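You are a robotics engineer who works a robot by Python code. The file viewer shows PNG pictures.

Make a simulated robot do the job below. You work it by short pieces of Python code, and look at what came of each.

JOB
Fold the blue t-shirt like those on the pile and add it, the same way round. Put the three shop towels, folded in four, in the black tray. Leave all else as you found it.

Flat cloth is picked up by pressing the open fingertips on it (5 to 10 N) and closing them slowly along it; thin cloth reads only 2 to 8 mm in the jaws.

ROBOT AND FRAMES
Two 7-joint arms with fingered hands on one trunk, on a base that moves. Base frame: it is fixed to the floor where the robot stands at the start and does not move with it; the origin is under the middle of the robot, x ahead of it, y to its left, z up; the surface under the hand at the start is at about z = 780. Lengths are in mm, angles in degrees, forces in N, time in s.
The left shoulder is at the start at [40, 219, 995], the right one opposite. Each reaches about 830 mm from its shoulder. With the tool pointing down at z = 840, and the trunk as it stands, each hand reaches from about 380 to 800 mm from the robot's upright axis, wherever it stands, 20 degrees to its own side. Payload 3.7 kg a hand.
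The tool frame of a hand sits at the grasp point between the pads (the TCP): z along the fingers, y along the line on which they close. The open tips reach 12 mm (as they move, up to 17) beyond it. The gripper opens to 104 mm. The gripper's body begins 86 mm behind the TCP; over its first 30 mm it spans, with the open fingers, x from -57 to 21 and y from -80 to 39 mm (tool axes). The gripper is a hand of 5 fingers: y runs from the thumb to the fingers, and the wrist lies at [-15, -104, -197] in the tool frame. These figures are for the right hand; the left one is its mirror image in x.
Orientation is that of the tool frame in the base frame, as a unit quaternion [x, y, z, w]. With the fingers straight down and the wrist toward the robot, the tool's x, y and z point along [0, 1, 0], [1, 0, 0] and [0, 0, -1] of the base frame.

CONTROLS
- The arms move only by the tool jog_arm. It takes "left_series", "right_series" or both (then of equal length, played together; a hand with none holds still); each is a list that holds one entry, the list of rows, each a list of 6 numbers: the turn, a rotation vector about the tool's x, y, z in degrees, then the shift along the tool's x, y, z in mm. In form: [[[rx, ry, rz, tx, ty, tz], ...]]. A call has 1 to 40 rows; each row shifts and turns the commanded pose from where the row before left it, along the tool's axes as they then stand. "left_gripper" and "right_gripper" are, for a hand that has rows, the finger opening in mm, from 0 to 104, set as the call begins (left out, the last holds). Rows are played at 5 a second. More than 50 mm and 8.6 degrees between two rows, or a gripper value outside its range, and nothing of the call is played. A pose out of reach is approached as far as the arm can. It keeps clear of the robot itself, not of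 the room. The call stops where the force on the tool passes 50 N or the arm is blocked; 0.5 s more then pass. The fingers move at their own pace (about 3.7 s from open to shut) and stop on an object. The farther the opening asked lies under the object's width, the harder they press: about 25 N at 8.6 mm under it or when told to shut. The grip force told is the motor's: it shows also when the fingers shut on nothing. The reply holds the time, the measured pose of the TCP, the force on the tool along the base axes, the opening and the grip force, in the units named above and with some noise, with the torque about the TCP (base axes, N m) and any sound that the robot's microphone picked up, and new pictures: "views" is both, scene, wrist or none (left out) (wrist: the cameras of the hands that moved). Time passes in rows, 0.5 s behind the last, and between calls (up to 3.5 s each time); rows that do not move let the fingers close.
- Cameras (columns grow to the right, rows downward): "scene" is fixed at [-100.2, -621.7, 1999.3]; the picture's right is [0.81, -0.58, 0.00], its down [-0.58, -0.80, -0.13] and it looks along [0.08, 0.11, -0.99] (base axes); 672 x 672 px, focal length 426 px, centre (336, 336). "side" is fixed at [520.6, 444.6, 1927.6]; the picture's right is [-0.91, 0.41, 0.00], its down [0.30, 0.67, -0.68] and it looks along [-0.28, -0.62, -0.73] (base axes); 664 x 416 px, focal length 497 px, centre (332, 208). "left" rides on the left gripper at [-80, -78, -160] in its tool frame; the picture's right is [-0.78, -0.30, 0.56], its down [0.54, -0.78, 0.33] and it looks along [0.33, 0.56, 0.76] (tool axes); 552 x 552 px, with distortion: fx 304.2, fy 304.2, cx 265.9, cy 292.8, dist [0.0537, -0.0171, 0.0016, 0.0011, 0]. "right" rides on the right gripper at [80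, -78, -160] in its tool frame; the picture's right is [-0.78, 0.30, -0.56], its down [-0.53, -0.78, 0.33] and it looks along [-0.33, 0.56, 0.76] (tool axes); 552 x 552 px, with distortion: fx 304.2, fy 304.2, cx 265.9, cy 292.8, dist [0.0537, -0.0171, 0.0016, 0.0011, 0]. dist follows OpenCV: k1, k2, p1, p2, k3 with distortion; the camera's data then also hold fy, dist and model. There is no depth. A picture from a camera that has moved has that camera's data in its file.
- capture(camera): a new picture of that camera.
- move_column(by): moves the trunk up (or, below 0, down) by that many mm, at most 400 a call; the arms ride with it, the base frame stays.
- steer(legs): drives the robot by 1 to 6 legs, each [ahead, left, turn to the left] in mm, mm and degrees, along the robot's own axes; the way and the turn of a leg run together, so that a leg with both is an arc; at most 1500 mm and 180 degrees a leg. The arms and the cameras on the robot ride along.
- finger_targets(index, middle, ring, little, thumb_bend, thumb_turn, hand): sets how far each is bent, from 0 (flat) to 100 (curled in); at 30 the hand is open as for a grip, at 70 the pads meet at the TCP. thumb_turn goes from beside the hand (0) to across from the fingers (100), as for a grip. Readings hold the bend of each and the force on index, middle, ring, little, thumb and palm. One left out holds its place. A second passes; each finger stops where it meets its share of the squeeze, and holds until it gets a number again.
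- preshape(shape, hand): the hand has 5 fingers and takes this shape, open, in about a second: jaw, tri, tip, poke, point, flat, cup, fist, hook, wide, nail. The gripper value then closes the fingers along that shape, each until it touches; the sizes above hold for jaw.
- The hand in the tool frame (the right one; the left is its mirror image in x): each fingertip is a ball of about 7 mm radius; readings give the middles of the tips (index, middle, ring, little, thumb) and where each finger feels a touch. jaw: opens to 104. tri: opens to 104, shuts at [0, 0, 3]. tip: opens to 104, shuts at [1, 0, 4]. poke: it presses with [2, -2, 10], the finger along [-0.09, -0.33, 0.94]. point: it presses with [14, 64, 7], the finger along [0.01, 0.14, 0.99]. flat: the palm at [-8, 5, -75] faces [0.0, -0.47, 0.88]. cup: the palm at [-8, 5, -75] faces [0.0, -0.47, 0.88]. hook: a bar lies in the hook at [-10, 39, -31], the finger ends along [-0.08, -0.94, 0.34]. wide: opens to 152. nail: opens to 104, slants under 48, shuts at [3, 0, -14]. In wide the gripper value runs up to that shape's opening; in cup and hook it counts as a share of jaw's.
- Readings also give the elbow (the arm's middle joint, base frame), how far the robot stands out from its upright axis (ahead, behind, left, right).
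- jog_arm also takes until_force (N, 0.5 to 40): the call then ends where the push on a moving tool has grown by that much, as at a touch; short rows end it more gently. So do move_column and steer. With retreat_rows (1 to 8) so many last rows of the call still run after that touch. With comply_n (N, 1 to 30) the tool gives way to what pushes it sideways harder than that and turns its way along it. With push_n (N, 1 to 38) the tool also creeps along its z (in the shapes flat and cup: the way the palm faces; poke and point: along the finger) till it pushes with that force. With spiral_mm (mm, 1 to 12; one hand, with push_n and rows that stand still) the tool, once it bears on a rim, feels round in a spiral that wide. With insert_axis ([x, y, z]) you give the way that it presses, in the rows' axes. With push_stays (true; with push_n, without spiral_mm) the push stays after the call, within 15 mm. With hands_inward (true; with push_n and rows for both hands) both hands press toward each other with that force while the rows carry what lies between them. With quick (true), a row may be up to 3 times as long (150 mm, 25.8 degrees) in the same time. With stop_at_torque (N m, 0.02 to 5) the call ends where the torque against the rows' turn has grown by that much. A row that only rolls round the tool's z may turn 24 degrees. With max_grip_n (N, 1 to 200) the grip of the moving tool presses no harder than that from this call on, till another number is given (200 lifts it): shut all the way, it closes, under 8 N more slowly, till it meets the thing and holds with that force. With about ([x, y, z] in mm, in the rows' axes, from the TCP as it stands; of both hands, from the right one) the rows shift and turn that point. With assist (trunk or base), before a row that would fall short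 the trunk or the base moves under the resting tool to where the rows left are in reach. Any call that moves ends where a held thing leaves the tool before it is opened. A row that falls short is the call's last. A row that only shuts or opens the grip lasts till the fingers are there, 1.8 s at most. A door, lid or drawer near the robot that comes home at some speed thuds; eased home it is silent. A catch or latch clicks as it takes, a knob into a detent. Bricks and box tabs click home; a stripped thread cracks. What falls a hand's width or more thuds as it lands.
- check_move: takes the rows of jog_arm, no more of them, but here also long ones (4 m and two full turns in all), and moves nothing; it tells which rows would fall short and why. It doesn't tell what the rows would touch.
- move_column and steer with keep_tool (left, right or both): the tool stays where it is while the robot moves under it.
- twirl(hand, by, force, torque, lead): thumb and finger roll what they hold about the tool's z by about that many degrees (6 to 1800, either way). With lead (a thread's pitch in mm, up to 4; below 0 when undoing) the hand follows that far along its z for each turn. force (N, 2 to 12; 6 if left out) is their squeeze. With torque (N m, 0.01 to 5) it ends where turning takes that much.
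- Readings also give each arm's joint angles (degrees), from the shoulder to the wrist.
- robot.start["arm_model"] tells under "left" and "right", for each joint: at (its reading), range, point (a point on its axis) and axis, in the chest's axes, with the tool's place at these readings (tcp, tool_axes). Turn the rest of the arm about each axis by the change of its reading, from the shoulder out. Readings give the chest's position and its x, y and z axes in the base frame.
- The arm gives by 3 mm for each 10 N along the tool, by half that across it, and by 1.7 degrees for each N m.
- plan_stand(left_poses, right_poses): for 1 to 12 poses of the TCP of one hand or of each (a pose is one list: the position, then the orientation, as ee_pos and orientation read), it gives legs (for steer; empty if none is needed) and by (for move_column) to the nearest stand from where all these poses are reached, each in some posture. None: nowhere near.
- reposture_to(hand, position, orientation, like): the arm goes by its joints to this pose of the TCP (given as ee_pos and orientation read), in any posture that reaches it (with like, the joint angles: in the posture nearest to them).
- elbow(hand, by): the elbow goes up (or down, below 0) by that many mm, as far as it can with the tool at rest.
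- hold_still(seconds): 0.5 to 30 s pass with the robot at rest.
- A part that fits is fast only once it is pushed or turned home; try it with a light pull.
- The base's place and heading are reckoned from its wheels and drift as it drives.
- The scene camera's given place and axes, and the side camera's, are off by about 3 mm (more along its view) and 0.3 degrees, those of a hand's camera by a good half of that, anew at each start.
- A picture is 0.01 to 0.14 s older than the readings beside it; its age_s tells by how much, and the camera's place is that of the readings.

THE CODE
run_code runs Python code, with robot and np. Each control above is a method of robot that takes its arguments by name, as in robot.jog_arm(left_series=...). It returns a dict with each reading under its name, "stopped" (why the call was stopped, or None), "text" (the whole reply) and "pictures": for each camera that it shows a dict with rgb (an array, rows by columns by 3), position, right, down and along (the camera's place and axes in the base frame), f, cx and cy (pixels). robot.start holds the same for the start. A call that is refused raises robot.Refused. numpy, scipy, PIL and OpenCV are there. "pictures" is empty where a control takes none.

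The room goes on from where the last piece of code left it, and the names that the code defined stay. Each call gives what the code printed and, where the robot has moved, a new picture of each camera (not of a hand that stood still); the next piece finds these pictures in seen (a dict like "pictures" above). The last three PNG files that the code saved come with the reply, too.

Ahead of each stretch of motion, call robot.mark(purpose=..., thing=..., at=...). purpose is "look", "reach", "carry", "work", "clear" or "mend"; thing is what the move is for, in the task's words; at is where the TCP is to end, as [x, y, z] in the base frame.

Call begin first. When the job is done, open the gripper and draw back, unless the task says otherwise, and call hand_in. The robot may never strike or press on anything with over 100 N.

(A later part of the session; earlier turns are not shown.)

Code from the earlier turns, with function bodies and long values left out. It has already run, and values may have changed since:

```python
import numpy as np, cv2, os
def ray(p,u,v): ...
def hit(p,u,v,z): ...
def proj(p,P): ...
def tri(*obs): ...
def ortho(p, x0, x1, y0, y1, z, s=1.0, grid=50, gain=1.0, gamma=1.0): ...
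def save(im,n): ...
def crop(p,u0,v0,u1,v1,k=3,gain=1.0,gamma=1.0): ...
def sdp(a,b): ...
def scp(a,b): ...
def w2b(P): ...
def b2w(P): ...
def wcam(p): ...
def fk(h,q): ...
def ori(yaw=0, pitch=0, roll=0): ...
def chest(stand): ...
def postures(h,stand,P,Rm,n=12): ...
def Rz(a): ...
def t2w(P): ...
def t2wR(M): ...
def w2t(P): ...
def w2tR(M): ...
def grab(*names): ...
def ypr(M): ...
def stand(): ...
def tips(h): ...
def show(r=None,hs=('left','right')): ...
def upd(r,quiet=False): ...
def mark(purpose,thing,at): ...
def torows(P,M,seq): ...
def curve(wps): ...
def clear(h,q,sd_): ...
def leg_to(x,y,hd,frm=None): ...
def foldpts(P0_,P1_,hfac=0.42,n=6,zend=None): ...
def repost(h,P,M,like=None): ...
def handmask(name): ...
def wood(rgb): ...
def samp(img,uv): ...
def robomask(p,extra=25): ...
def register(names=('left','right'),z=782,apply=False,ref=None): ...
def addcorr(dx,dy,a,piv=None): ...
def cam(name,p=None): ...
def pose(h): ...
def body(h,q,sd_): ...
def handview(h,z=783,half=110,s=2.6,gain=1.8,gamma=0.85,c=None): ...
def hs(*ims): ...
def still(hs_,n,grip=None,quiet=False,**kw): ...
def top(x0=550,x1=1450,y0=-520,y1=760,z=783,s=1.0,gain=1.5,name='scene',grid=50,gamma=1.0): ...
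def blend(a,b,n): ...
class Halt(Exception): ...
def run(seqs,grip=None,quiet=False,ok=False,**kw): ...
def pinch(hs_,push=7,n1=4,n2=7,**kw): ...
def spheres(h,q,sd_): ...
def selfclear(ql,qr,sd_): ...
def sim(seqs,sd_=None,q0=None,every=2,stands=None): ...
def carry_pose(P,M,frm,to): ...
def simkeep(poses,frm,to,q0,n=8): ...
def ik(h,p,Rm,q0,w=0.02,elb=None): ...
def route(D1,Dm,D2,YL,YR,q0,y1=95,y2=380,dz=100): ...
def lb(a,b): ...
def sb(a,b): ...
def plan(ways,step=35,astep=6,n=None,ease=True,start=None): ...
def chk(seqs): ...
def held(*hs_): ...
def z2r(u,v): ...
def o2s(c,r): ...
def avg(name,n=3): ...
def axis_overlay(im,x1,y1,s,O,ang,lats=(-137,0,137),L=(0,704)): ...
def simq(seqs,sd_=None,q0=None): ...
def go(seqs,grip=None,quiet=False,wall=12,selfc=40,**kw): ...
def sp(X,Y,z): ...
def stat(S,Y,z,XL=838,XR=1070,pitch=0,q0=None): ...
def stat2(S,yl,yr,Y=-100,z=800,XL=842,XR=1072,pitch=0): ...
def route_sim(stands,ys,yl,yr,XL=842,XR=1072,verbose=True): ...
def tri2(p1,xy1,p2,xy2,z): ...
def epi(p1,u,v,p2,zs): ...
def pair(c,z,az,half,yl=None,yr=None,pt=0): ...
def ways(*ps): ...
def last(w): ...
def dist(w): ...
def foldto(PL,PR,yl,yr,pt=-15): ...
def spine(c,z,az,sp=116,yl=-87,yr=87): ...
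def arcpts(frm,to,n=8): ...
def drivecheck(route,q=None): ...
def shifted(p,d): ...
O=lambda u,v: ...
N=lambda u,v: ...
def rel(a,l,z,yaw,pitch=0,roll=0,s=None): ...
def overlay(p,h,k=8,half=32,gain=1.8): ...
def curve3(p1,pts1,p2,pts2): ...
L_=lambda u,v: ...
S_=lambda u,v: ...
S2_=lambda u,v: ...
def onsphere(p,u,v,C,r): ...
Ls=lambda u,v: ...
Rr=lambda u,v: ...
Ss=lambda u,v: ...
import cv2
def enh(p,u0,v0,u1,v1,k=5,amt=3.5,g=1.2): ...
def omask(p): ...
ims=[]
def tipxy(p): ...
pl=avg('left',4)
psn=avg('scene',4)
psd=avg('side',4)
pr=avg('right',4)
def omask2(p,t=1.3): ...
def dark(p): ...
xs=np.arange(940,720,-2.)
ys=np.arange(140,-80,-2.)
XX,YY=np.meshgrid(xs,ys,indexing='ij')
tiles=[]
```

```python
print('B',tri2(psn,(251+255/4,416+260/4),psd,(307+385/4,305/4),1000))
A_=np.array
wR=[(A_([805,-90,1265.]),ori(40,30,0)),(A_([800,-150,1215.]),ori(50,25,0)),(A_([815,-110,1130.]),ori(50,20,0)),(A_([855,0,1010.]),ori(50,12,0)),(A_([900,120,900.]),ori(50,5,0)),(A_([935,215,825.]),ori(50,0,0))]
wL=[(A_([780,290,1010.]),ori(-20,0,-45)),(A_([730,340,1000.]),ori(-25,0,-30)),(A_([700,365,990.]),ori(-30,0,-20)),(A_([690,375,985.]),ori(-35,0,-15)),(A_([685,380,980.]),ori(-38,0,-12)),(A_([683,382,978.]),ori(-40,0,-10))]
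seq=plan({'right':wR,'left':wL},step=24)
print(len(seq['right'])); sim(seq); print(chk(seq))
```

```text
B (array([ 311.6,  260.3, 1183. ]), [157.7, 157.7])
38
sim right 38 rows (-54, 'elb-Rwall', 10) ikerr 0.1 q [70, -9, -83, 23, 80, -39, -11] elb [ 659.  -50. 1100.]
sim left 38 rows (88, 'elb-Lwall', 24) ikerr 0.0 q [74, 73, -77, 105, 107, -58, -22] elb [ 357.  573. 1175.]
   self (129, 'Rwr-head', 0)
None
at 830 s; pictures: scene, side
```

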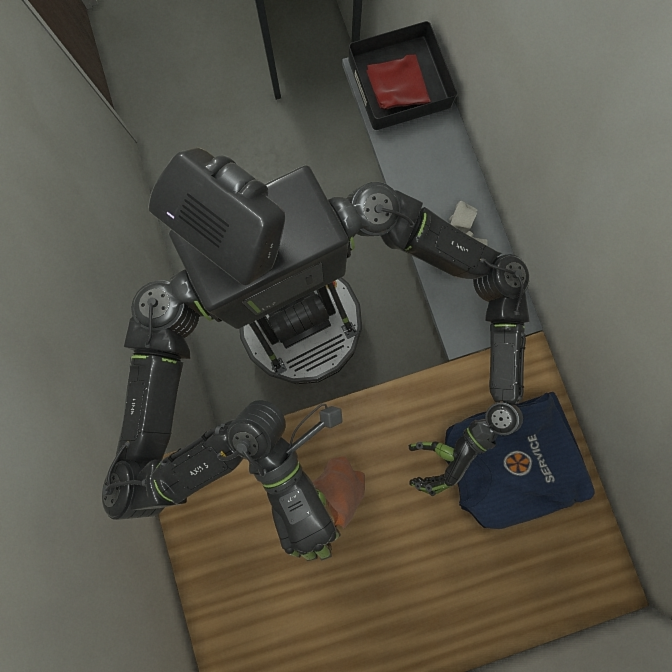

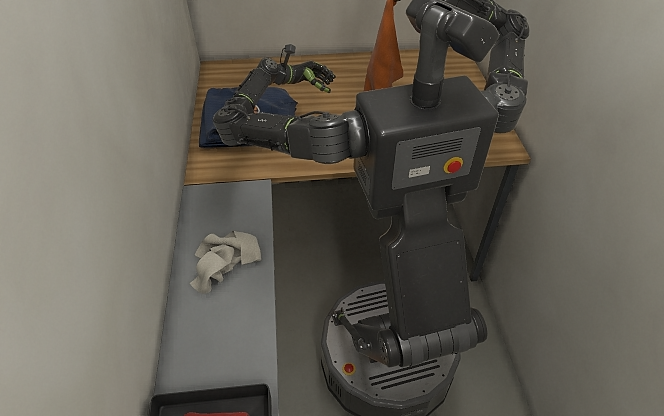

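```python
print('B',tri((psn,251+255/4,416+260/4),(psd,307+385/4,305/4)))
wR=[(A_([800,-25,1265.]),ori(30,32,0)),(A_([785,-45,1225.]),ori(38,30,0)),(A_([805,-12,1150.]),ori(40,28,0)),(A_([855,65,1040.]),ori(40,25,0)),(A_([905,145,935.]),ori(40,22,0)),(A_([950,220,845.]),ori(40,20,0))]
wL=[(A_([785,280,1010.]),ori(-20,0,-45)),(A_([750,315,1005.]),ori(-25,0,-35)),(A_([715,340,995.]),ori(-30,0,-25)),(A_([695,355,985.]),ori(-35,0,-18)),(A_([685,362,980.]),ori(-38,0,-12)),(A_([683,365,978.]),ori(-40,0,-10))]
seq=plan({'right':wR,'left':wL},step=24)
print(len(seq['right'])); sim(seq); print(chk(seq))
```

```text
B (array([ 788.2,  -14.2, 1045.6]), [9.1, 9.1])
31
sim right 31 rows (-18, 'elb-Rwall', 6) ikerr 0.0 q [63, 5, -82, 52, 31, -26, 42] elb [ 666. -127. 1064.]
sim left 31 rows (89, 'elb-Lwall', 22) ikerr 0.0 q [75, 72, -78, 108, 105, -56, -18] elb [ 362.  572. 1174.]
   self (127, 'Rwr-head', 0)
None
at 830 s; pictures: scene, side
```

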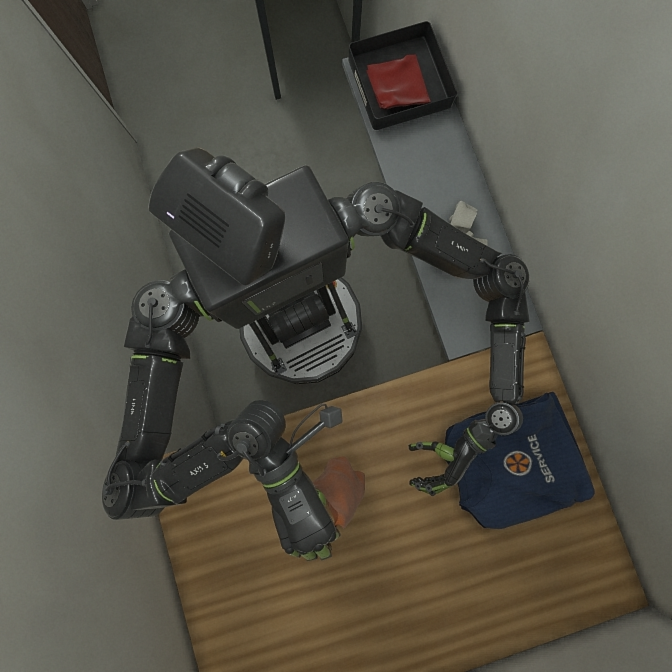

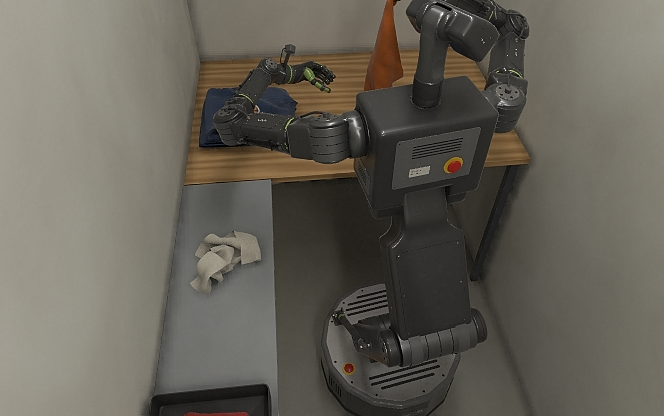

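```python
wR=[(A_([825,-5,1255.]),ori(22,32,0)),(A_([822,-8,1205.]),ori(28,30,0)),(A_([845,35,1135.]),ori(36,28,0)),(A_([882,105,1035.]),ori(42,25,0)),(A_([920,172,940.]),ori(44,22,0)),(A_([957,235,850.]),ori(44,20,0))]
seq=plan({'right':wR,'left':wL},step=22)
print(len(seq['right'])); sim(seq); print(chk(seq))
```

```text
32
sim right 32 rows (28, 'elb-Rwall', 8) ikerr 0.0 q [68, 2, -88, 44, 47, -20, 31] elb [ 671. -107. 1083.]
sim left 32 rows (89, 'elb-Lwall', 24) ikerr 0.0 q [75, 72, -78, 108, 105, -56, -18] elb [ 362.  572. 1174.]
   self (130, 'Rwr-head', 0)
None
at 830 s; pictures: scene, side
```

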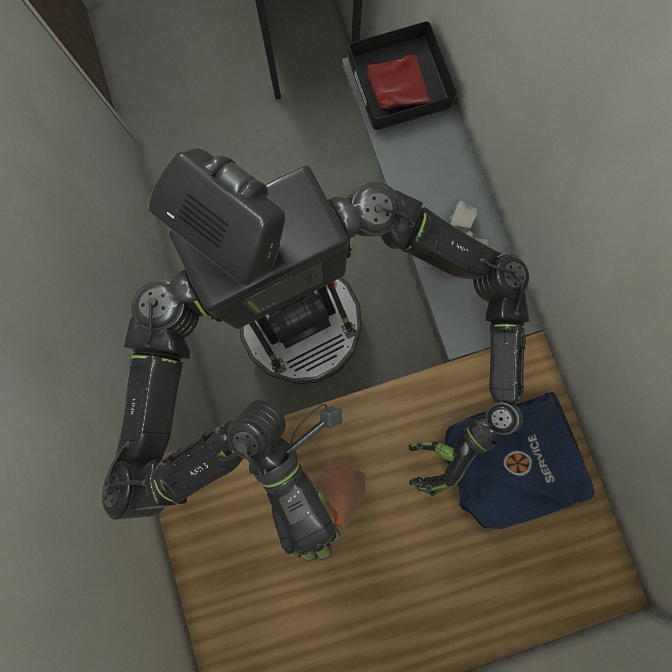

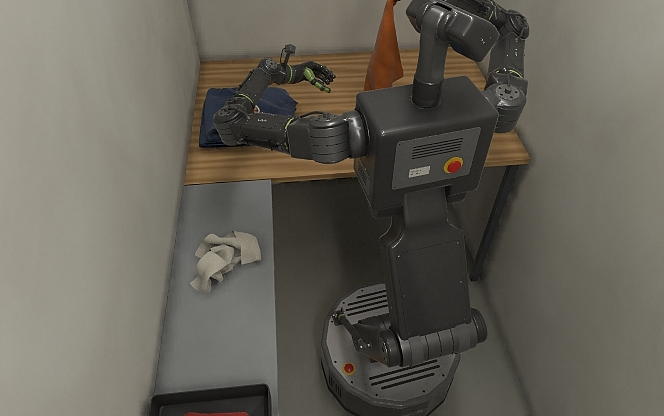

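```python
mark('mend','orange shop towel',[957,235,850])
seq=plan({'right':wR[:4],'left':wL[:4]},step=22)
r=go(seq)
pl,pr,psn,psd=grab('left','right','scene','side')
save(hs(ortho(psn,640,1060,-200,300,800,s=1.6,gain=1.5),ortho(pl,640,1060,-200,300,800,s=1.6,gain=1.5)),'a')
```

```text
sim right 19 rows (29, 'elb-Rwall', 8) ikerr 0.0 q [73, 38, -75, 104, 38, -48, 46] elb [ 665. -299. 1134.]
sim left 19 rows (92, 'elb-Lwall', 16) ikerr 0.0 q [75, 69, -77, 103, 110, -57, -14] elb [ 377.  569. 1171.]
   self (130, 'Rwr-head', 0)
t 835.2 stand [ 304.6   36.2   10.5 1201.7] out [620.0, 320.0, 580.0, 460.0] 
left [696.4 354.3 983.6] ypr [-35.2   0.1 -18.3] F [-0.1 -0.3  0.4] w 61.0 g 0.0 ff [0.1, 0.0, 0.1, 0.1, 0.1, 0.0] elb [ 375.  567. 1169.] q [73, 69, -75, 103, 110, -58, -14]
right [ 881.9  104.6 1034.9] ypr [41.9 25.  -0.2] F [-1.  -0.3 -0.8] w 0.0 g 24.7 ff [0.0, 0.1, 0.0, 0.1, 0.1, 0.0] elb [ 659. -293. 1101.] q [66, 35, -65, 105, 38, -53, 40]
at 835 s; pictures: scene, right, left, side, a.png
```

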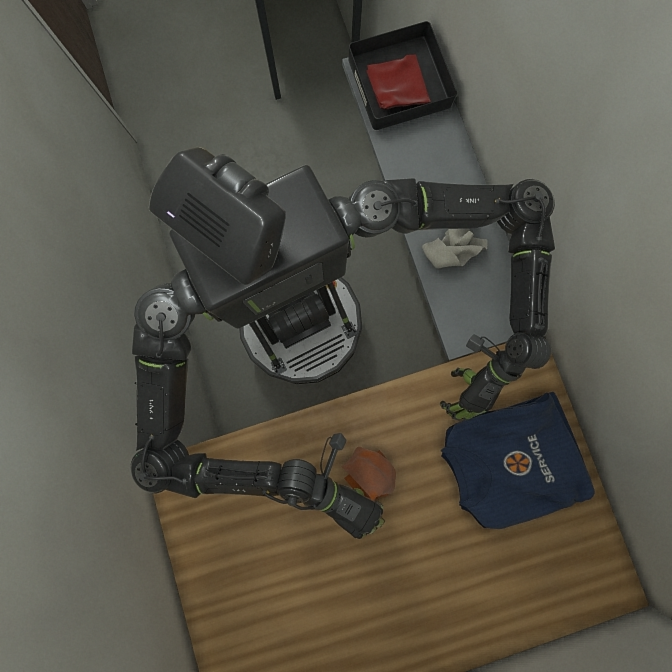

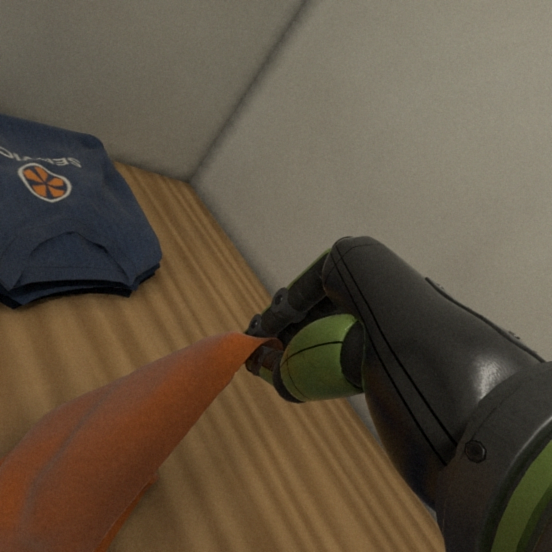

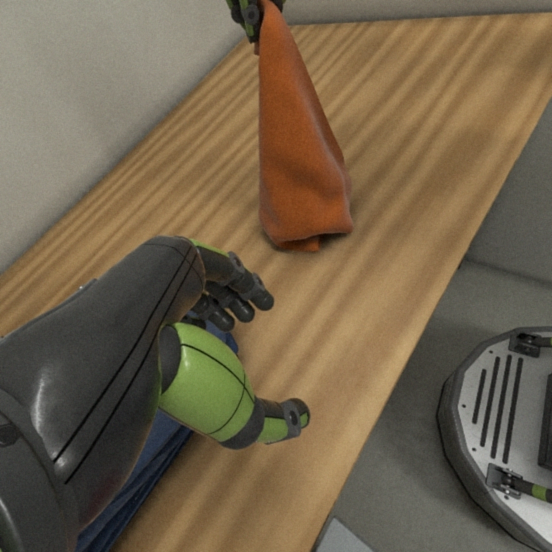

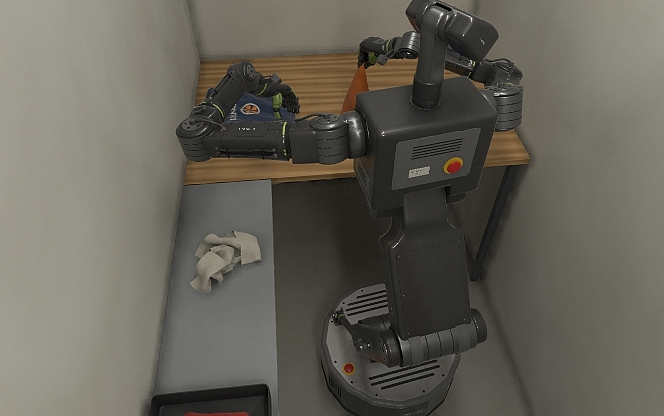

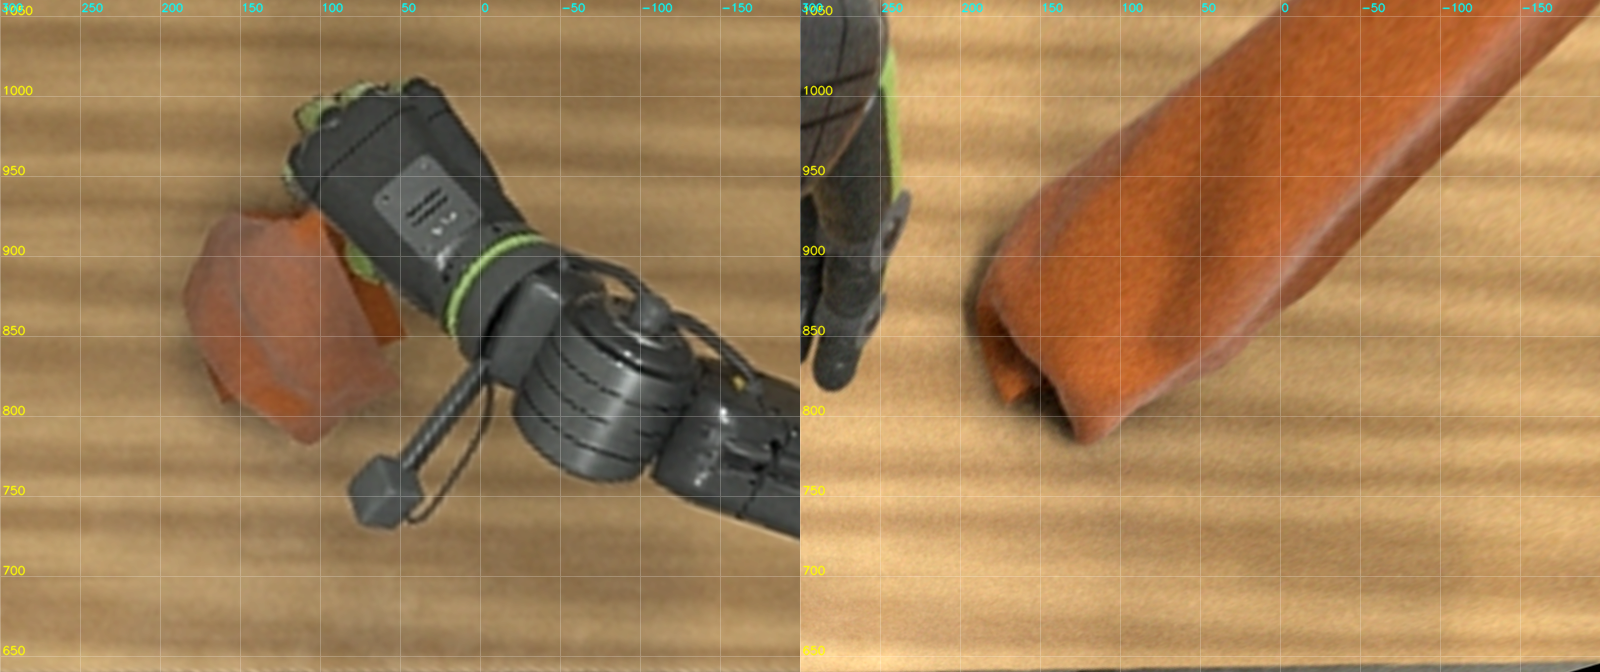

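```python
pa=avg('scene',6); pl=avg('left',3); pr=avg('right',3)
save(hs(enh(pa,325,430,415,520,k=8,amt=3),enh(pl,230,130,380,280,k=5,amt=2.5)[:720,:720]),'a')
save(enh(pr,0,310,300,552,k=3,amt=3,g=1.5),'b')
```

```text
at 835 s; pictures: a.png, b.png
```

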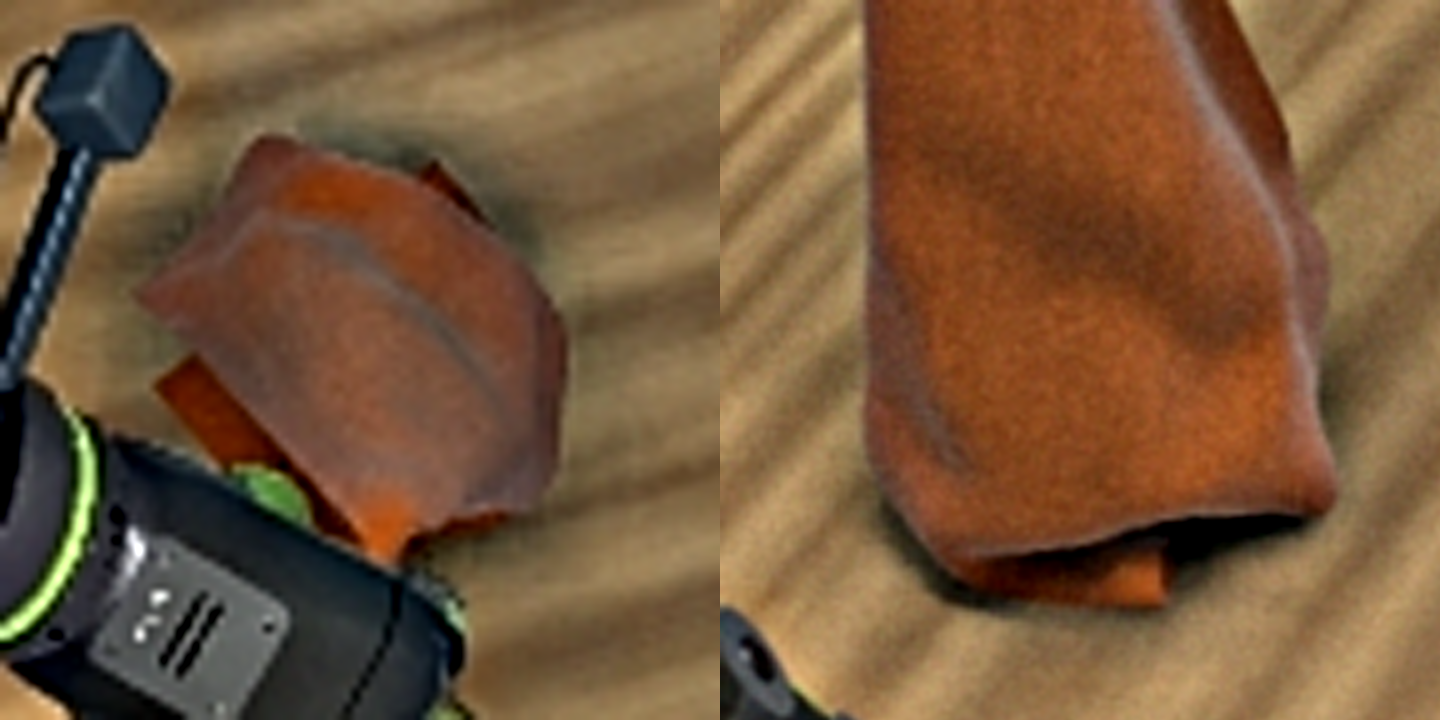

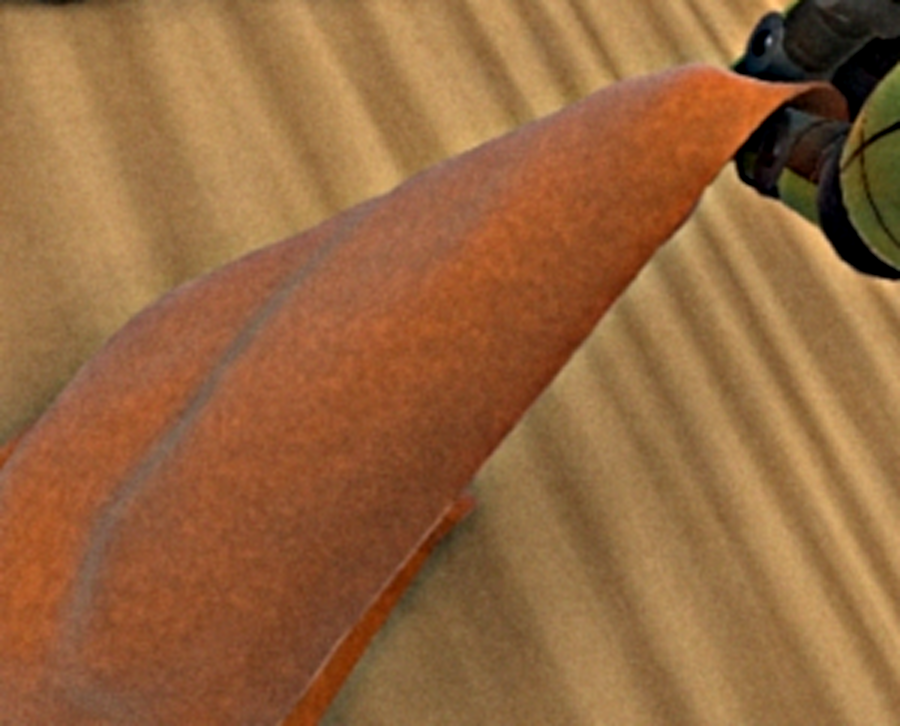

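```python
w={'right':[(A_([935,175,970.]),ori(44,25,0)),(A_([975,228,900.]),ori(44,25,0)),(A_([990,248,850.]),ori(44,25,0))]}
seq=plan(w,step=24)
r=go(seq)
pl,pr,psn,psd=grab('left','right','scene','side')
save(hs(ortho(psn,640,1060,-150,350,795,s=1.6,gain=1.5),ortho(pl,640,1060,-150,350,795,s=1.6,gain=1.5)),'a')
```

```text
sim right 14 rows (110, 'palm-table', 13) ikerr 0.2 q [66, -8, -81, 21, 82, -11, -14] elb [ 652.  -54. 1080.]
   self (137, 'Lif-Rcam', 10)
t 838.7 stand [ 304.6   36.2   10.5 1202. ] out [760.0, 310.0, 580.0, 280.0] 
left [696.5 354.3 983.7] ypr [-35.2   0.1 -18.3] F [-0.  -0.3  0.2] w 61.0 g 0.1 ff [0.0, 0.0, 0.0, 0.0, 0.1, 0.0] elb [ 375.  567. 1169.] q [73, 69, -75, 103, 110, -58, -14]
right [990.8 248.9 848.7] ypr [44.1 24.7 -0.1] F [-0.9 -0.2 -0.5] w 0.0 g 25.1 ff [0.0, 0.0, 0.0, 0.1, 0.1, 0.0] elb [ 651.  -56. 1080.] q [66, -8, -80, 21, 80, -11, -13]
at 839 s; pictures: scene, right, side, a.png
```

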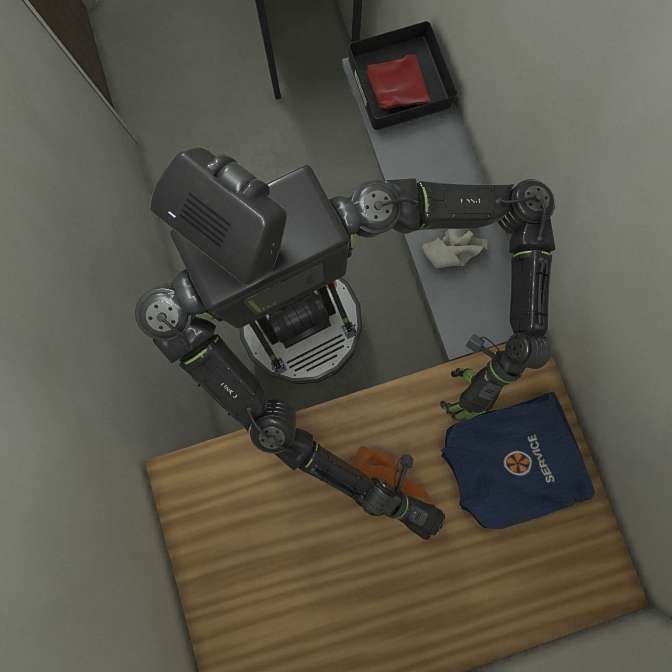

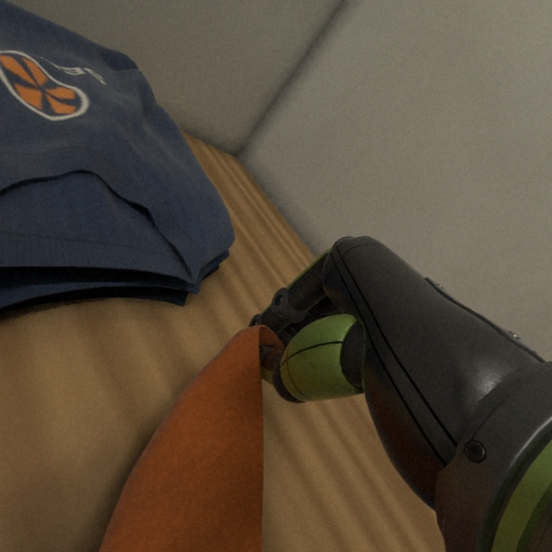

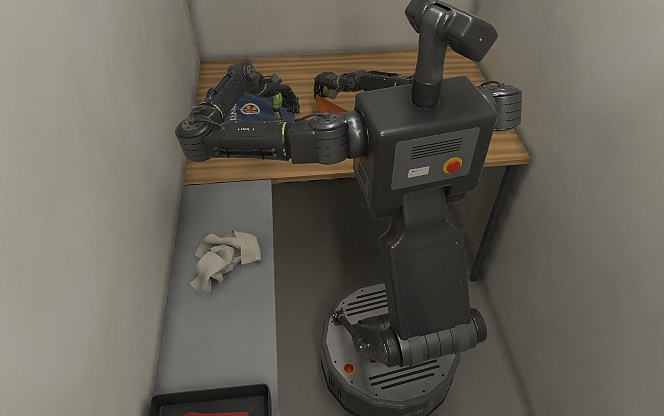

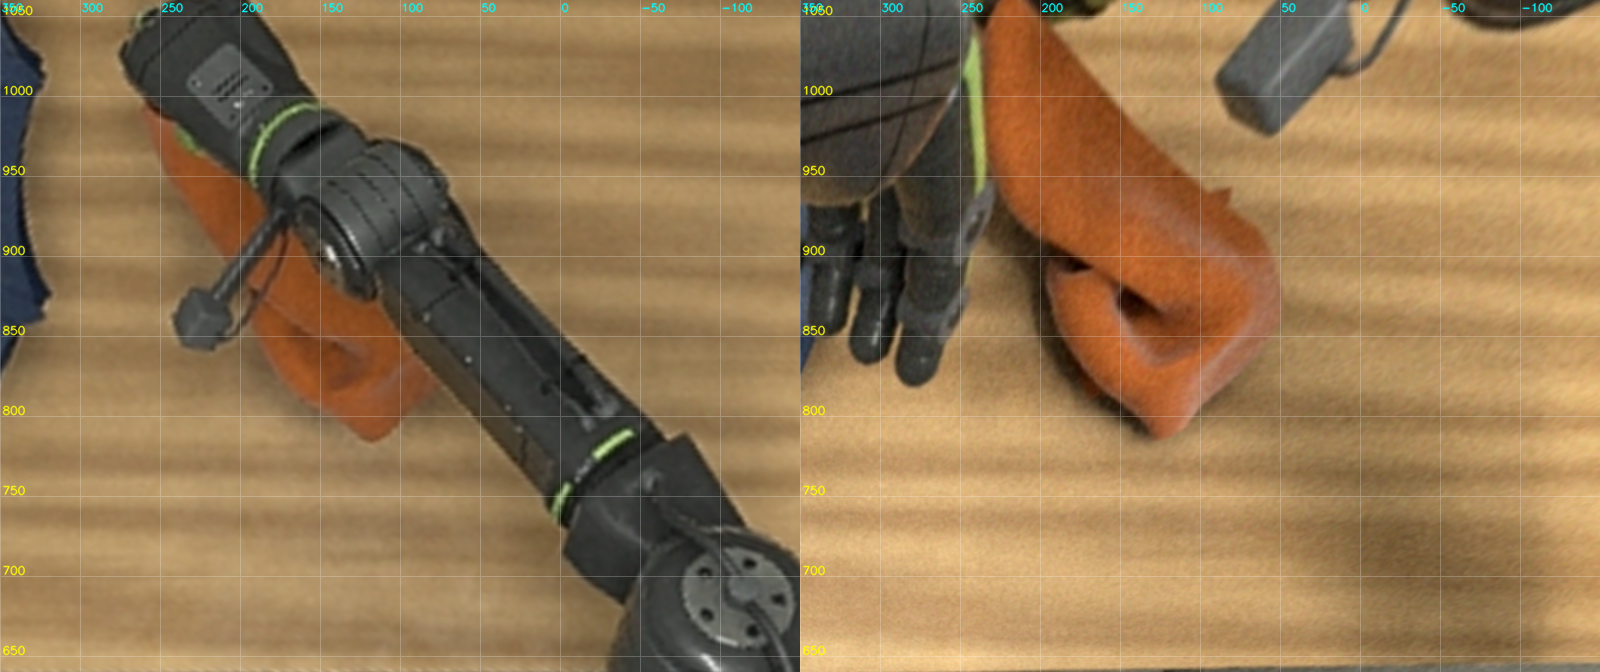

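```python
seq=plan({'right':[(A_([985,228,806.]),ori(42,25,0))]},step=15)
r=go(seq)
mark('clear','orange shop towel',[965,195,900])
still(['right'],5,grip={'right':32},quiet=True)
seq=plan({'right':[(A_([987,228,850.]),ori(42,25,0)),(A_([965,195,900.]),ori(36,20,0))]},step=22)
r=go(seq)
pl,pr,psn,psd=grab('left','right','scene','side')
save(hs(ortho(psn,700,1100,-50,350,790,s=2,gain=1.5),ortho(pl,700,1100,-50,350,790,s=2,gain=1.5)),'a')
```

```text
sim right 5 rows (66, 'palm-table', 4) ikerr 0.2 q [62, -9, -80, 16, 100, -7, -34] elb [ 641.  -51. 1060.]
   self (142, 'Relb-chest', 4)
t 840.2 stand [ 304.6   36.2   10.5 1202. ] out [740.0, 310.0, 580.0, 280.0] 
left [696.4 354.6 983.7] ypr [-35.2   0.1 -18.3] F [ 0.2 -0.5  0.3] w 61.0 g 0.0 ff [0.1, 0.1, 0.0, 0.0, 0.1, 0.0] elb [ 375.  567. 1169.] q [73, 69, -75, 103, 110, -58, -14]
right [985.  227.4 805.9] ypr [41.7 25.   0.3] F [-1.  -0.4 -0.8] w 0.0 g 24.9 ff [0.0, 0.1, 0.0, 0.1, 0.1, 0.0] elb [ 643.  -63. 1056.] q [61, -7, -79, 21, 80, -7, -15]
sim right 7 rows (75, 'palm-table', 0) ikerr 0.1 q [66, 10, -76, 61, 31, -36, 42] elb [ 675. -154. 1079.]
   self (137, 'Lif-Rcam', 4)
t 844.0 stand [ 304.6   36.2   10.5 1201.5] out [730.0, 320.0, 580.0, 330.0] 
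left [696.4 354.9 983.5] ypr [-35.2   0.1 -18.3] F [-0.1 -0.4  0.1] w 61.0 g 0.0 ff [0.0, 0.1, 0.0, 0.0, 0.0, 0.0] elb [ 375.  567. 1169.] q [73, 69, -75, 103, 110, -58, -14]
right [963.8 195.  900.4] ypr [35.8 20.1 -0.2] F [-0.6 -0.4 -0.7] w 32.6 g 0.2 ff [0.0, 0.0, 0.0, 0.0, 0.1, 0.0] elb [ 669. -156. 1065.] q [63, 10, -71, 62, 28, -39, 38]
at 844 s; pictures: scene, right, side, a.png
```

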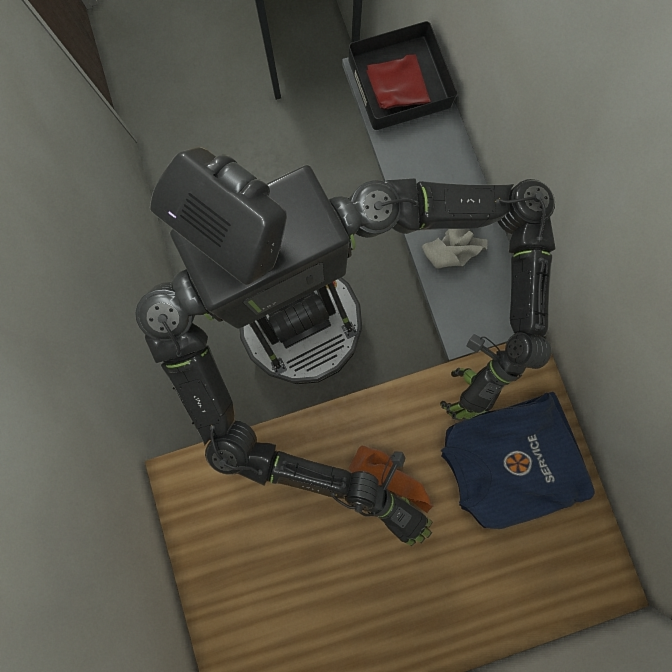

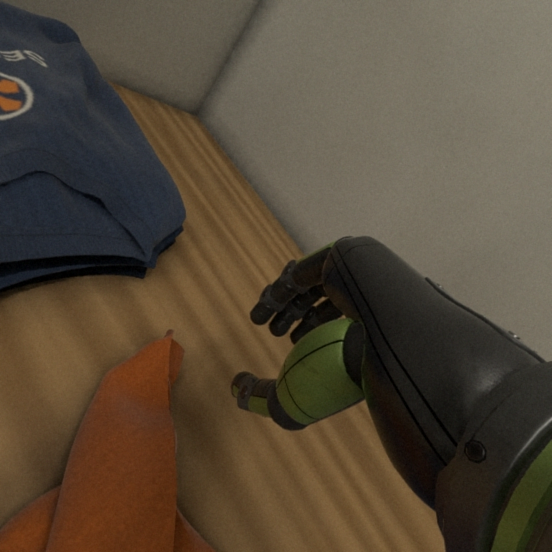

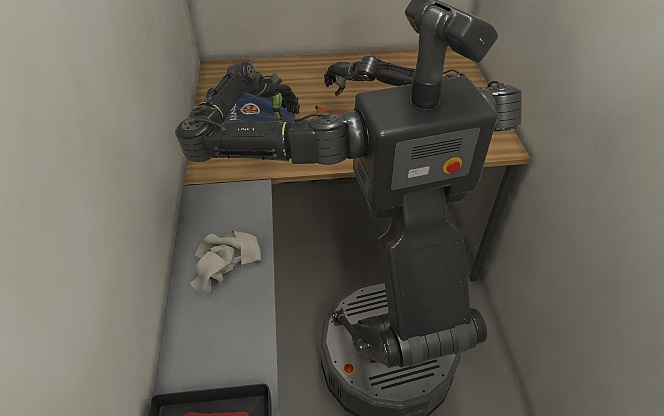

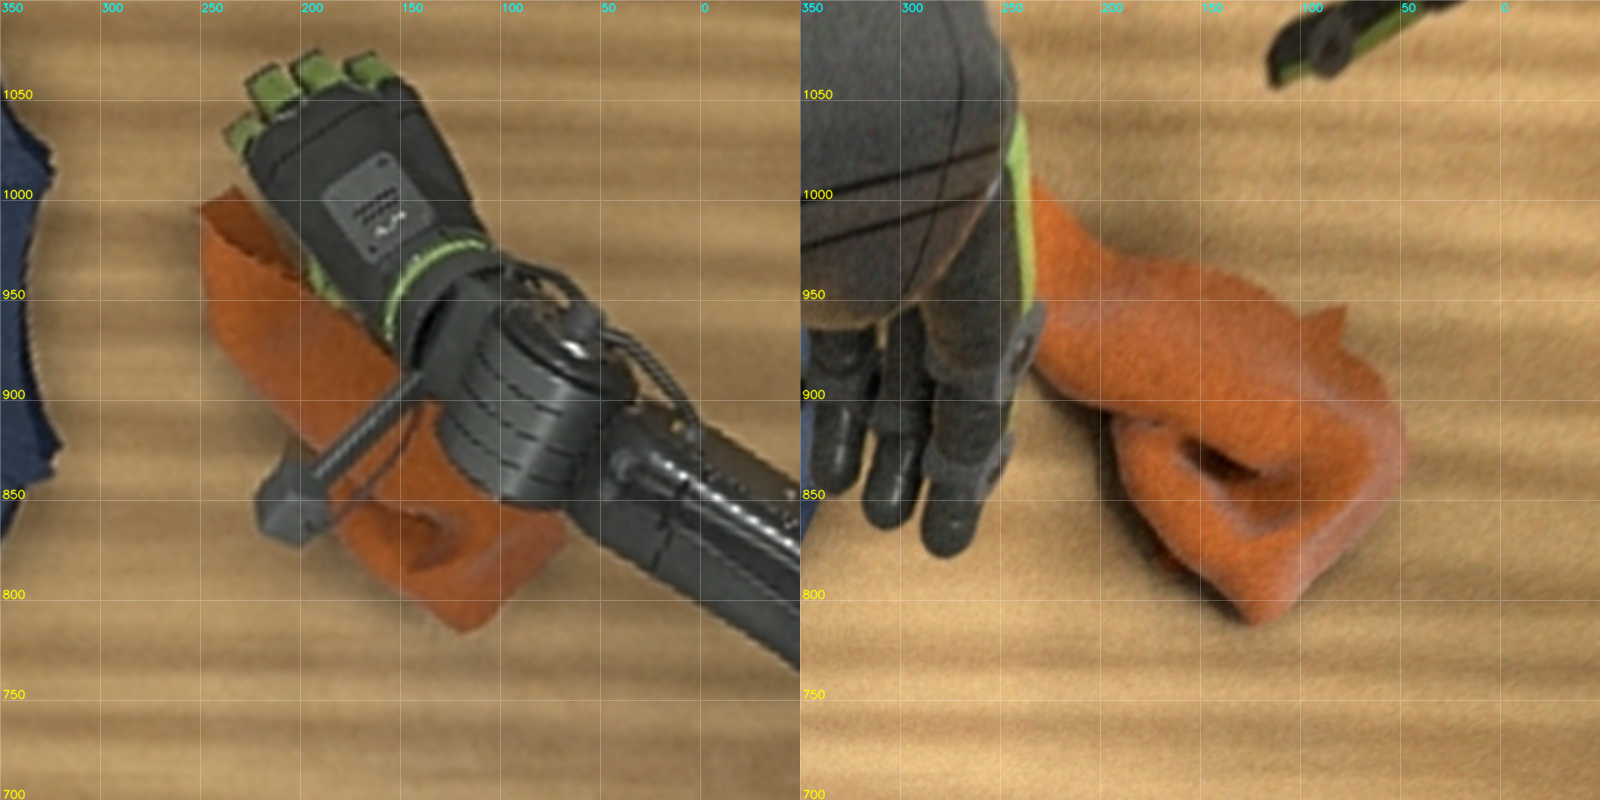

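```python
pr=avg('right',4)
save(enh(pr,60,310,240,490,k=5,amt=3,g=1.8),'b')
print(tri((pr,170,331),(psn,*proj(psn,A_([995,253,790.])))))
print(tri((pr,184,350),(psn,*proj(psn,A_([1006,233,790.])))))
w={'right':[(A_([900,100,925.]),ori(22,10,0)),(A_([835,15,905.]),ori(8,0,0))],
   'left':[(A_([830,310,975.]),ori(-40,0,-5)),(A_([970,262,905.]),ori(-43,0,0))]}
seq=plan(w,step=28); sim(seq)
```

```text
(array([986.4, 253.4, 813.1]), [3.7, 3.7])
(array([1003.9,  236.8,  793.4]), [4.3, 4.3])
sim right 14 rows (119, 'elb-Rwall', 13) ikerr 0.0 q [56, 34, -66, 107, 30, -85, 65] elb [ 640. -287. 1057.]
sim left 14 rows (95, 'elb-Lwall', 0) ikerr 3.7 q [80, 1, -76, 8, 105, -58, -58] elb [ 614.  303. 1150.]
   self (115, 'Lif-Rcam', 2)
at 844 s; pictures: b.png
```

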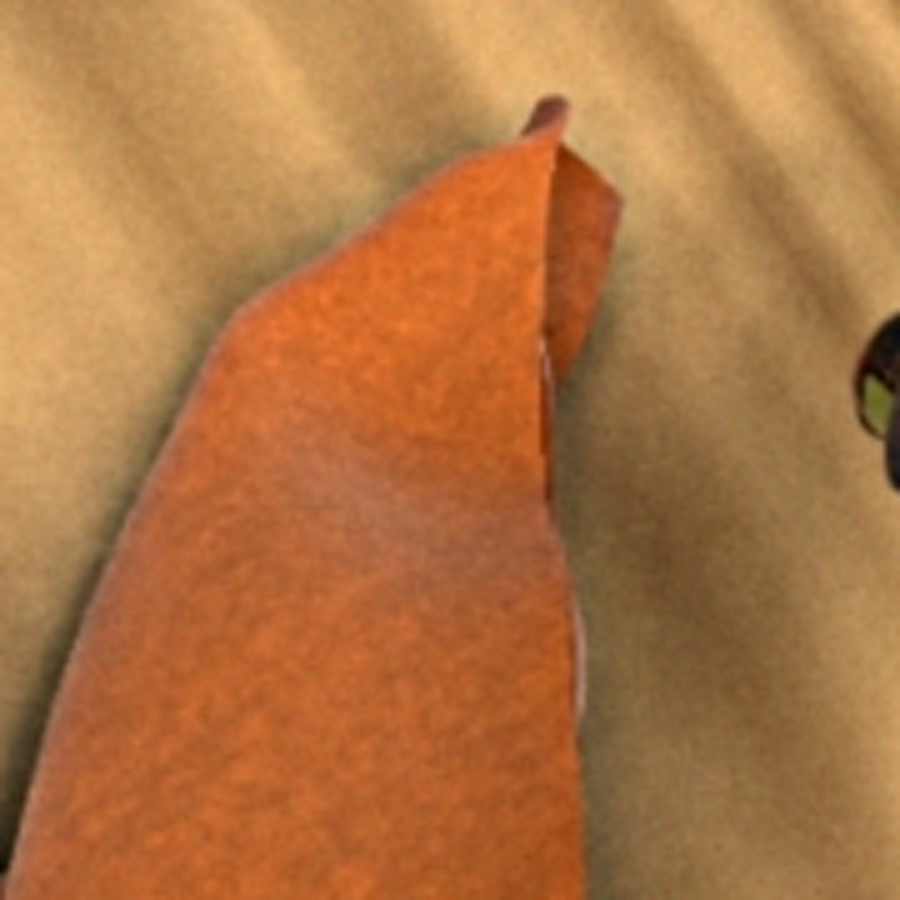

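```python
mark('reach','orange shop towel',[835,20,905])
w={'right':[(A_([900,100,925.]),ori(22,10,0)),(A_([835,10,905.]),ori(8,0,0))],
   'left':[(A_([780,315,975.]),ori(-38,0,-8)),(A_([865,275,935.]),ori(-40,5,0))]}
seq=plan(w,step=28); r=go(seq,grip={'left':40,'right':40})
pl,pr,psn,psd=grab('left','right','scene','side')
save(hs(ortho(pl,740,1040,-20,290,795,s=2.5,gain=1.5),ortho(pr,740,1040,-20,290,795,s=2.5,gain=1.5)),'a')
```

```text
sim right 11 rows (115, 'elb-Rwall', 10) ikerr 0.0 q [56, 35, -66, 107, 31, -85, 65] elb [ 639. -292. 1058.]
sim left 11 rows (94, 'elb-Lwall', 0) ikerr 0.0 q [75, 39, -81, 79, 89, -47, -15] elb [ 518.  486. 1137.]
   self (119, 'Lif-Rcam', 2)
t 847.1 stand [ 304.6   36.2   10.5 1201.7] out [670.0, 320.0, 480.0, 460.0] 
left [865.3 274.3 935.8] ypr [-39.8   5.   -0. ] F [0.1 0.1 0.1] w 40.7 g 0.2 ff [0.0, 0.0, 0.1, 0.0, 0.1, 0.0] elb [ 516.  486. 1140.] q [75, 39, -81, 80, 88, -47, -14]
right [835.8   8.3 904.5] ypr [8.1 0.1 0. ] F [-0.5 -0.1 -0.8] w 39.2 g 0.1 ff [0.0, 0.0, 0.1, 0.0, 0.0, 0.0] elb [ 637. -294. 1056.] q [56, 35, -65, 108, 30, -85, 65]
at 847 s; pictures: scene, right, left, side, a.png
```

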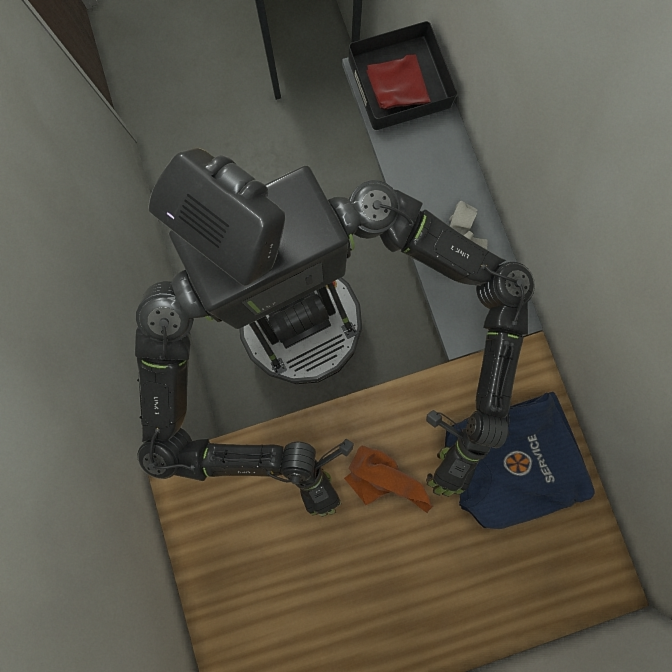

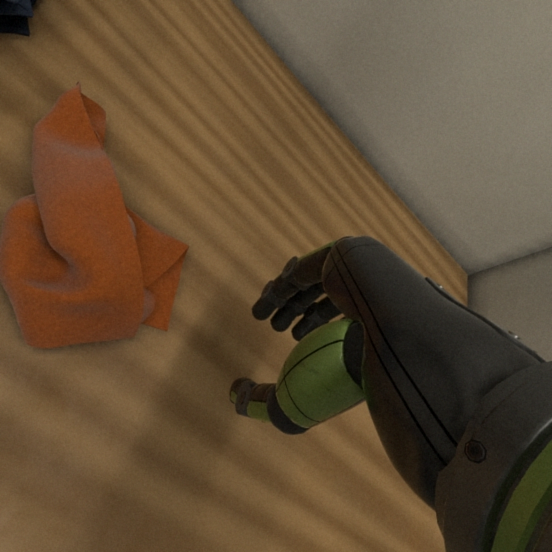

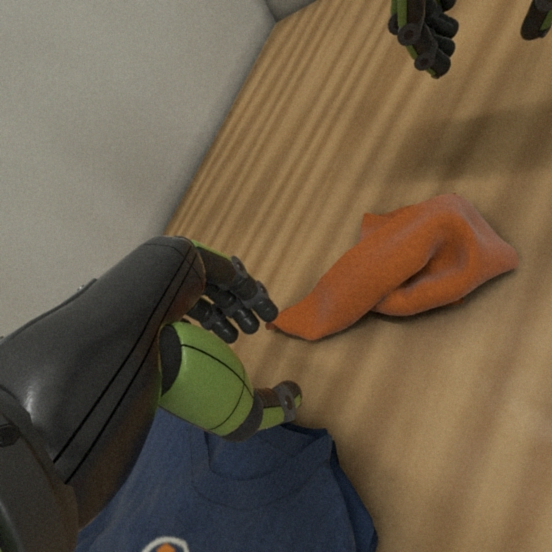

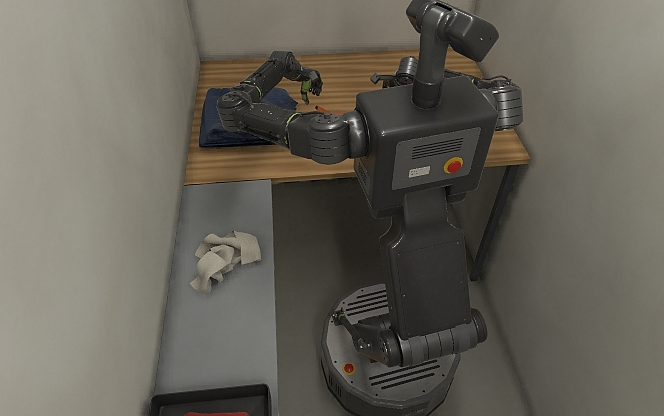

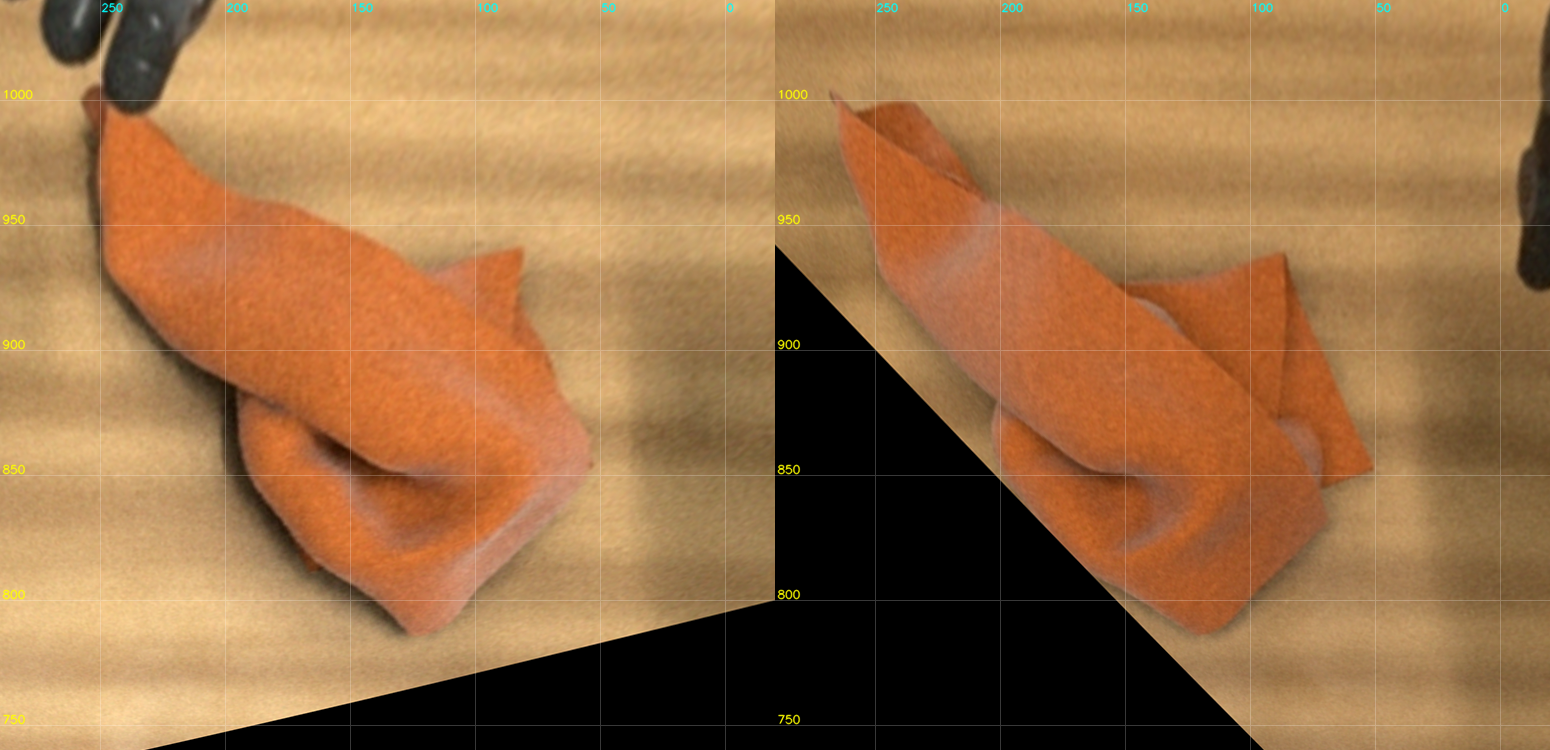

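```python
pr=avg('right',5); pl=avg('left',4); psn=avg('scene',5)
save(enh(pr,0,170,210,370,k=5,amt=3,g=1.9),'a')
save(hs(enh(pl,340,170,530,330,k=4,amt=3,g=1.4),enh(psn,335,435,415,515,k=8,amt=3,g=1.4)),'b')
```

```text
at 847 s; pictures: a.png, b.png
```

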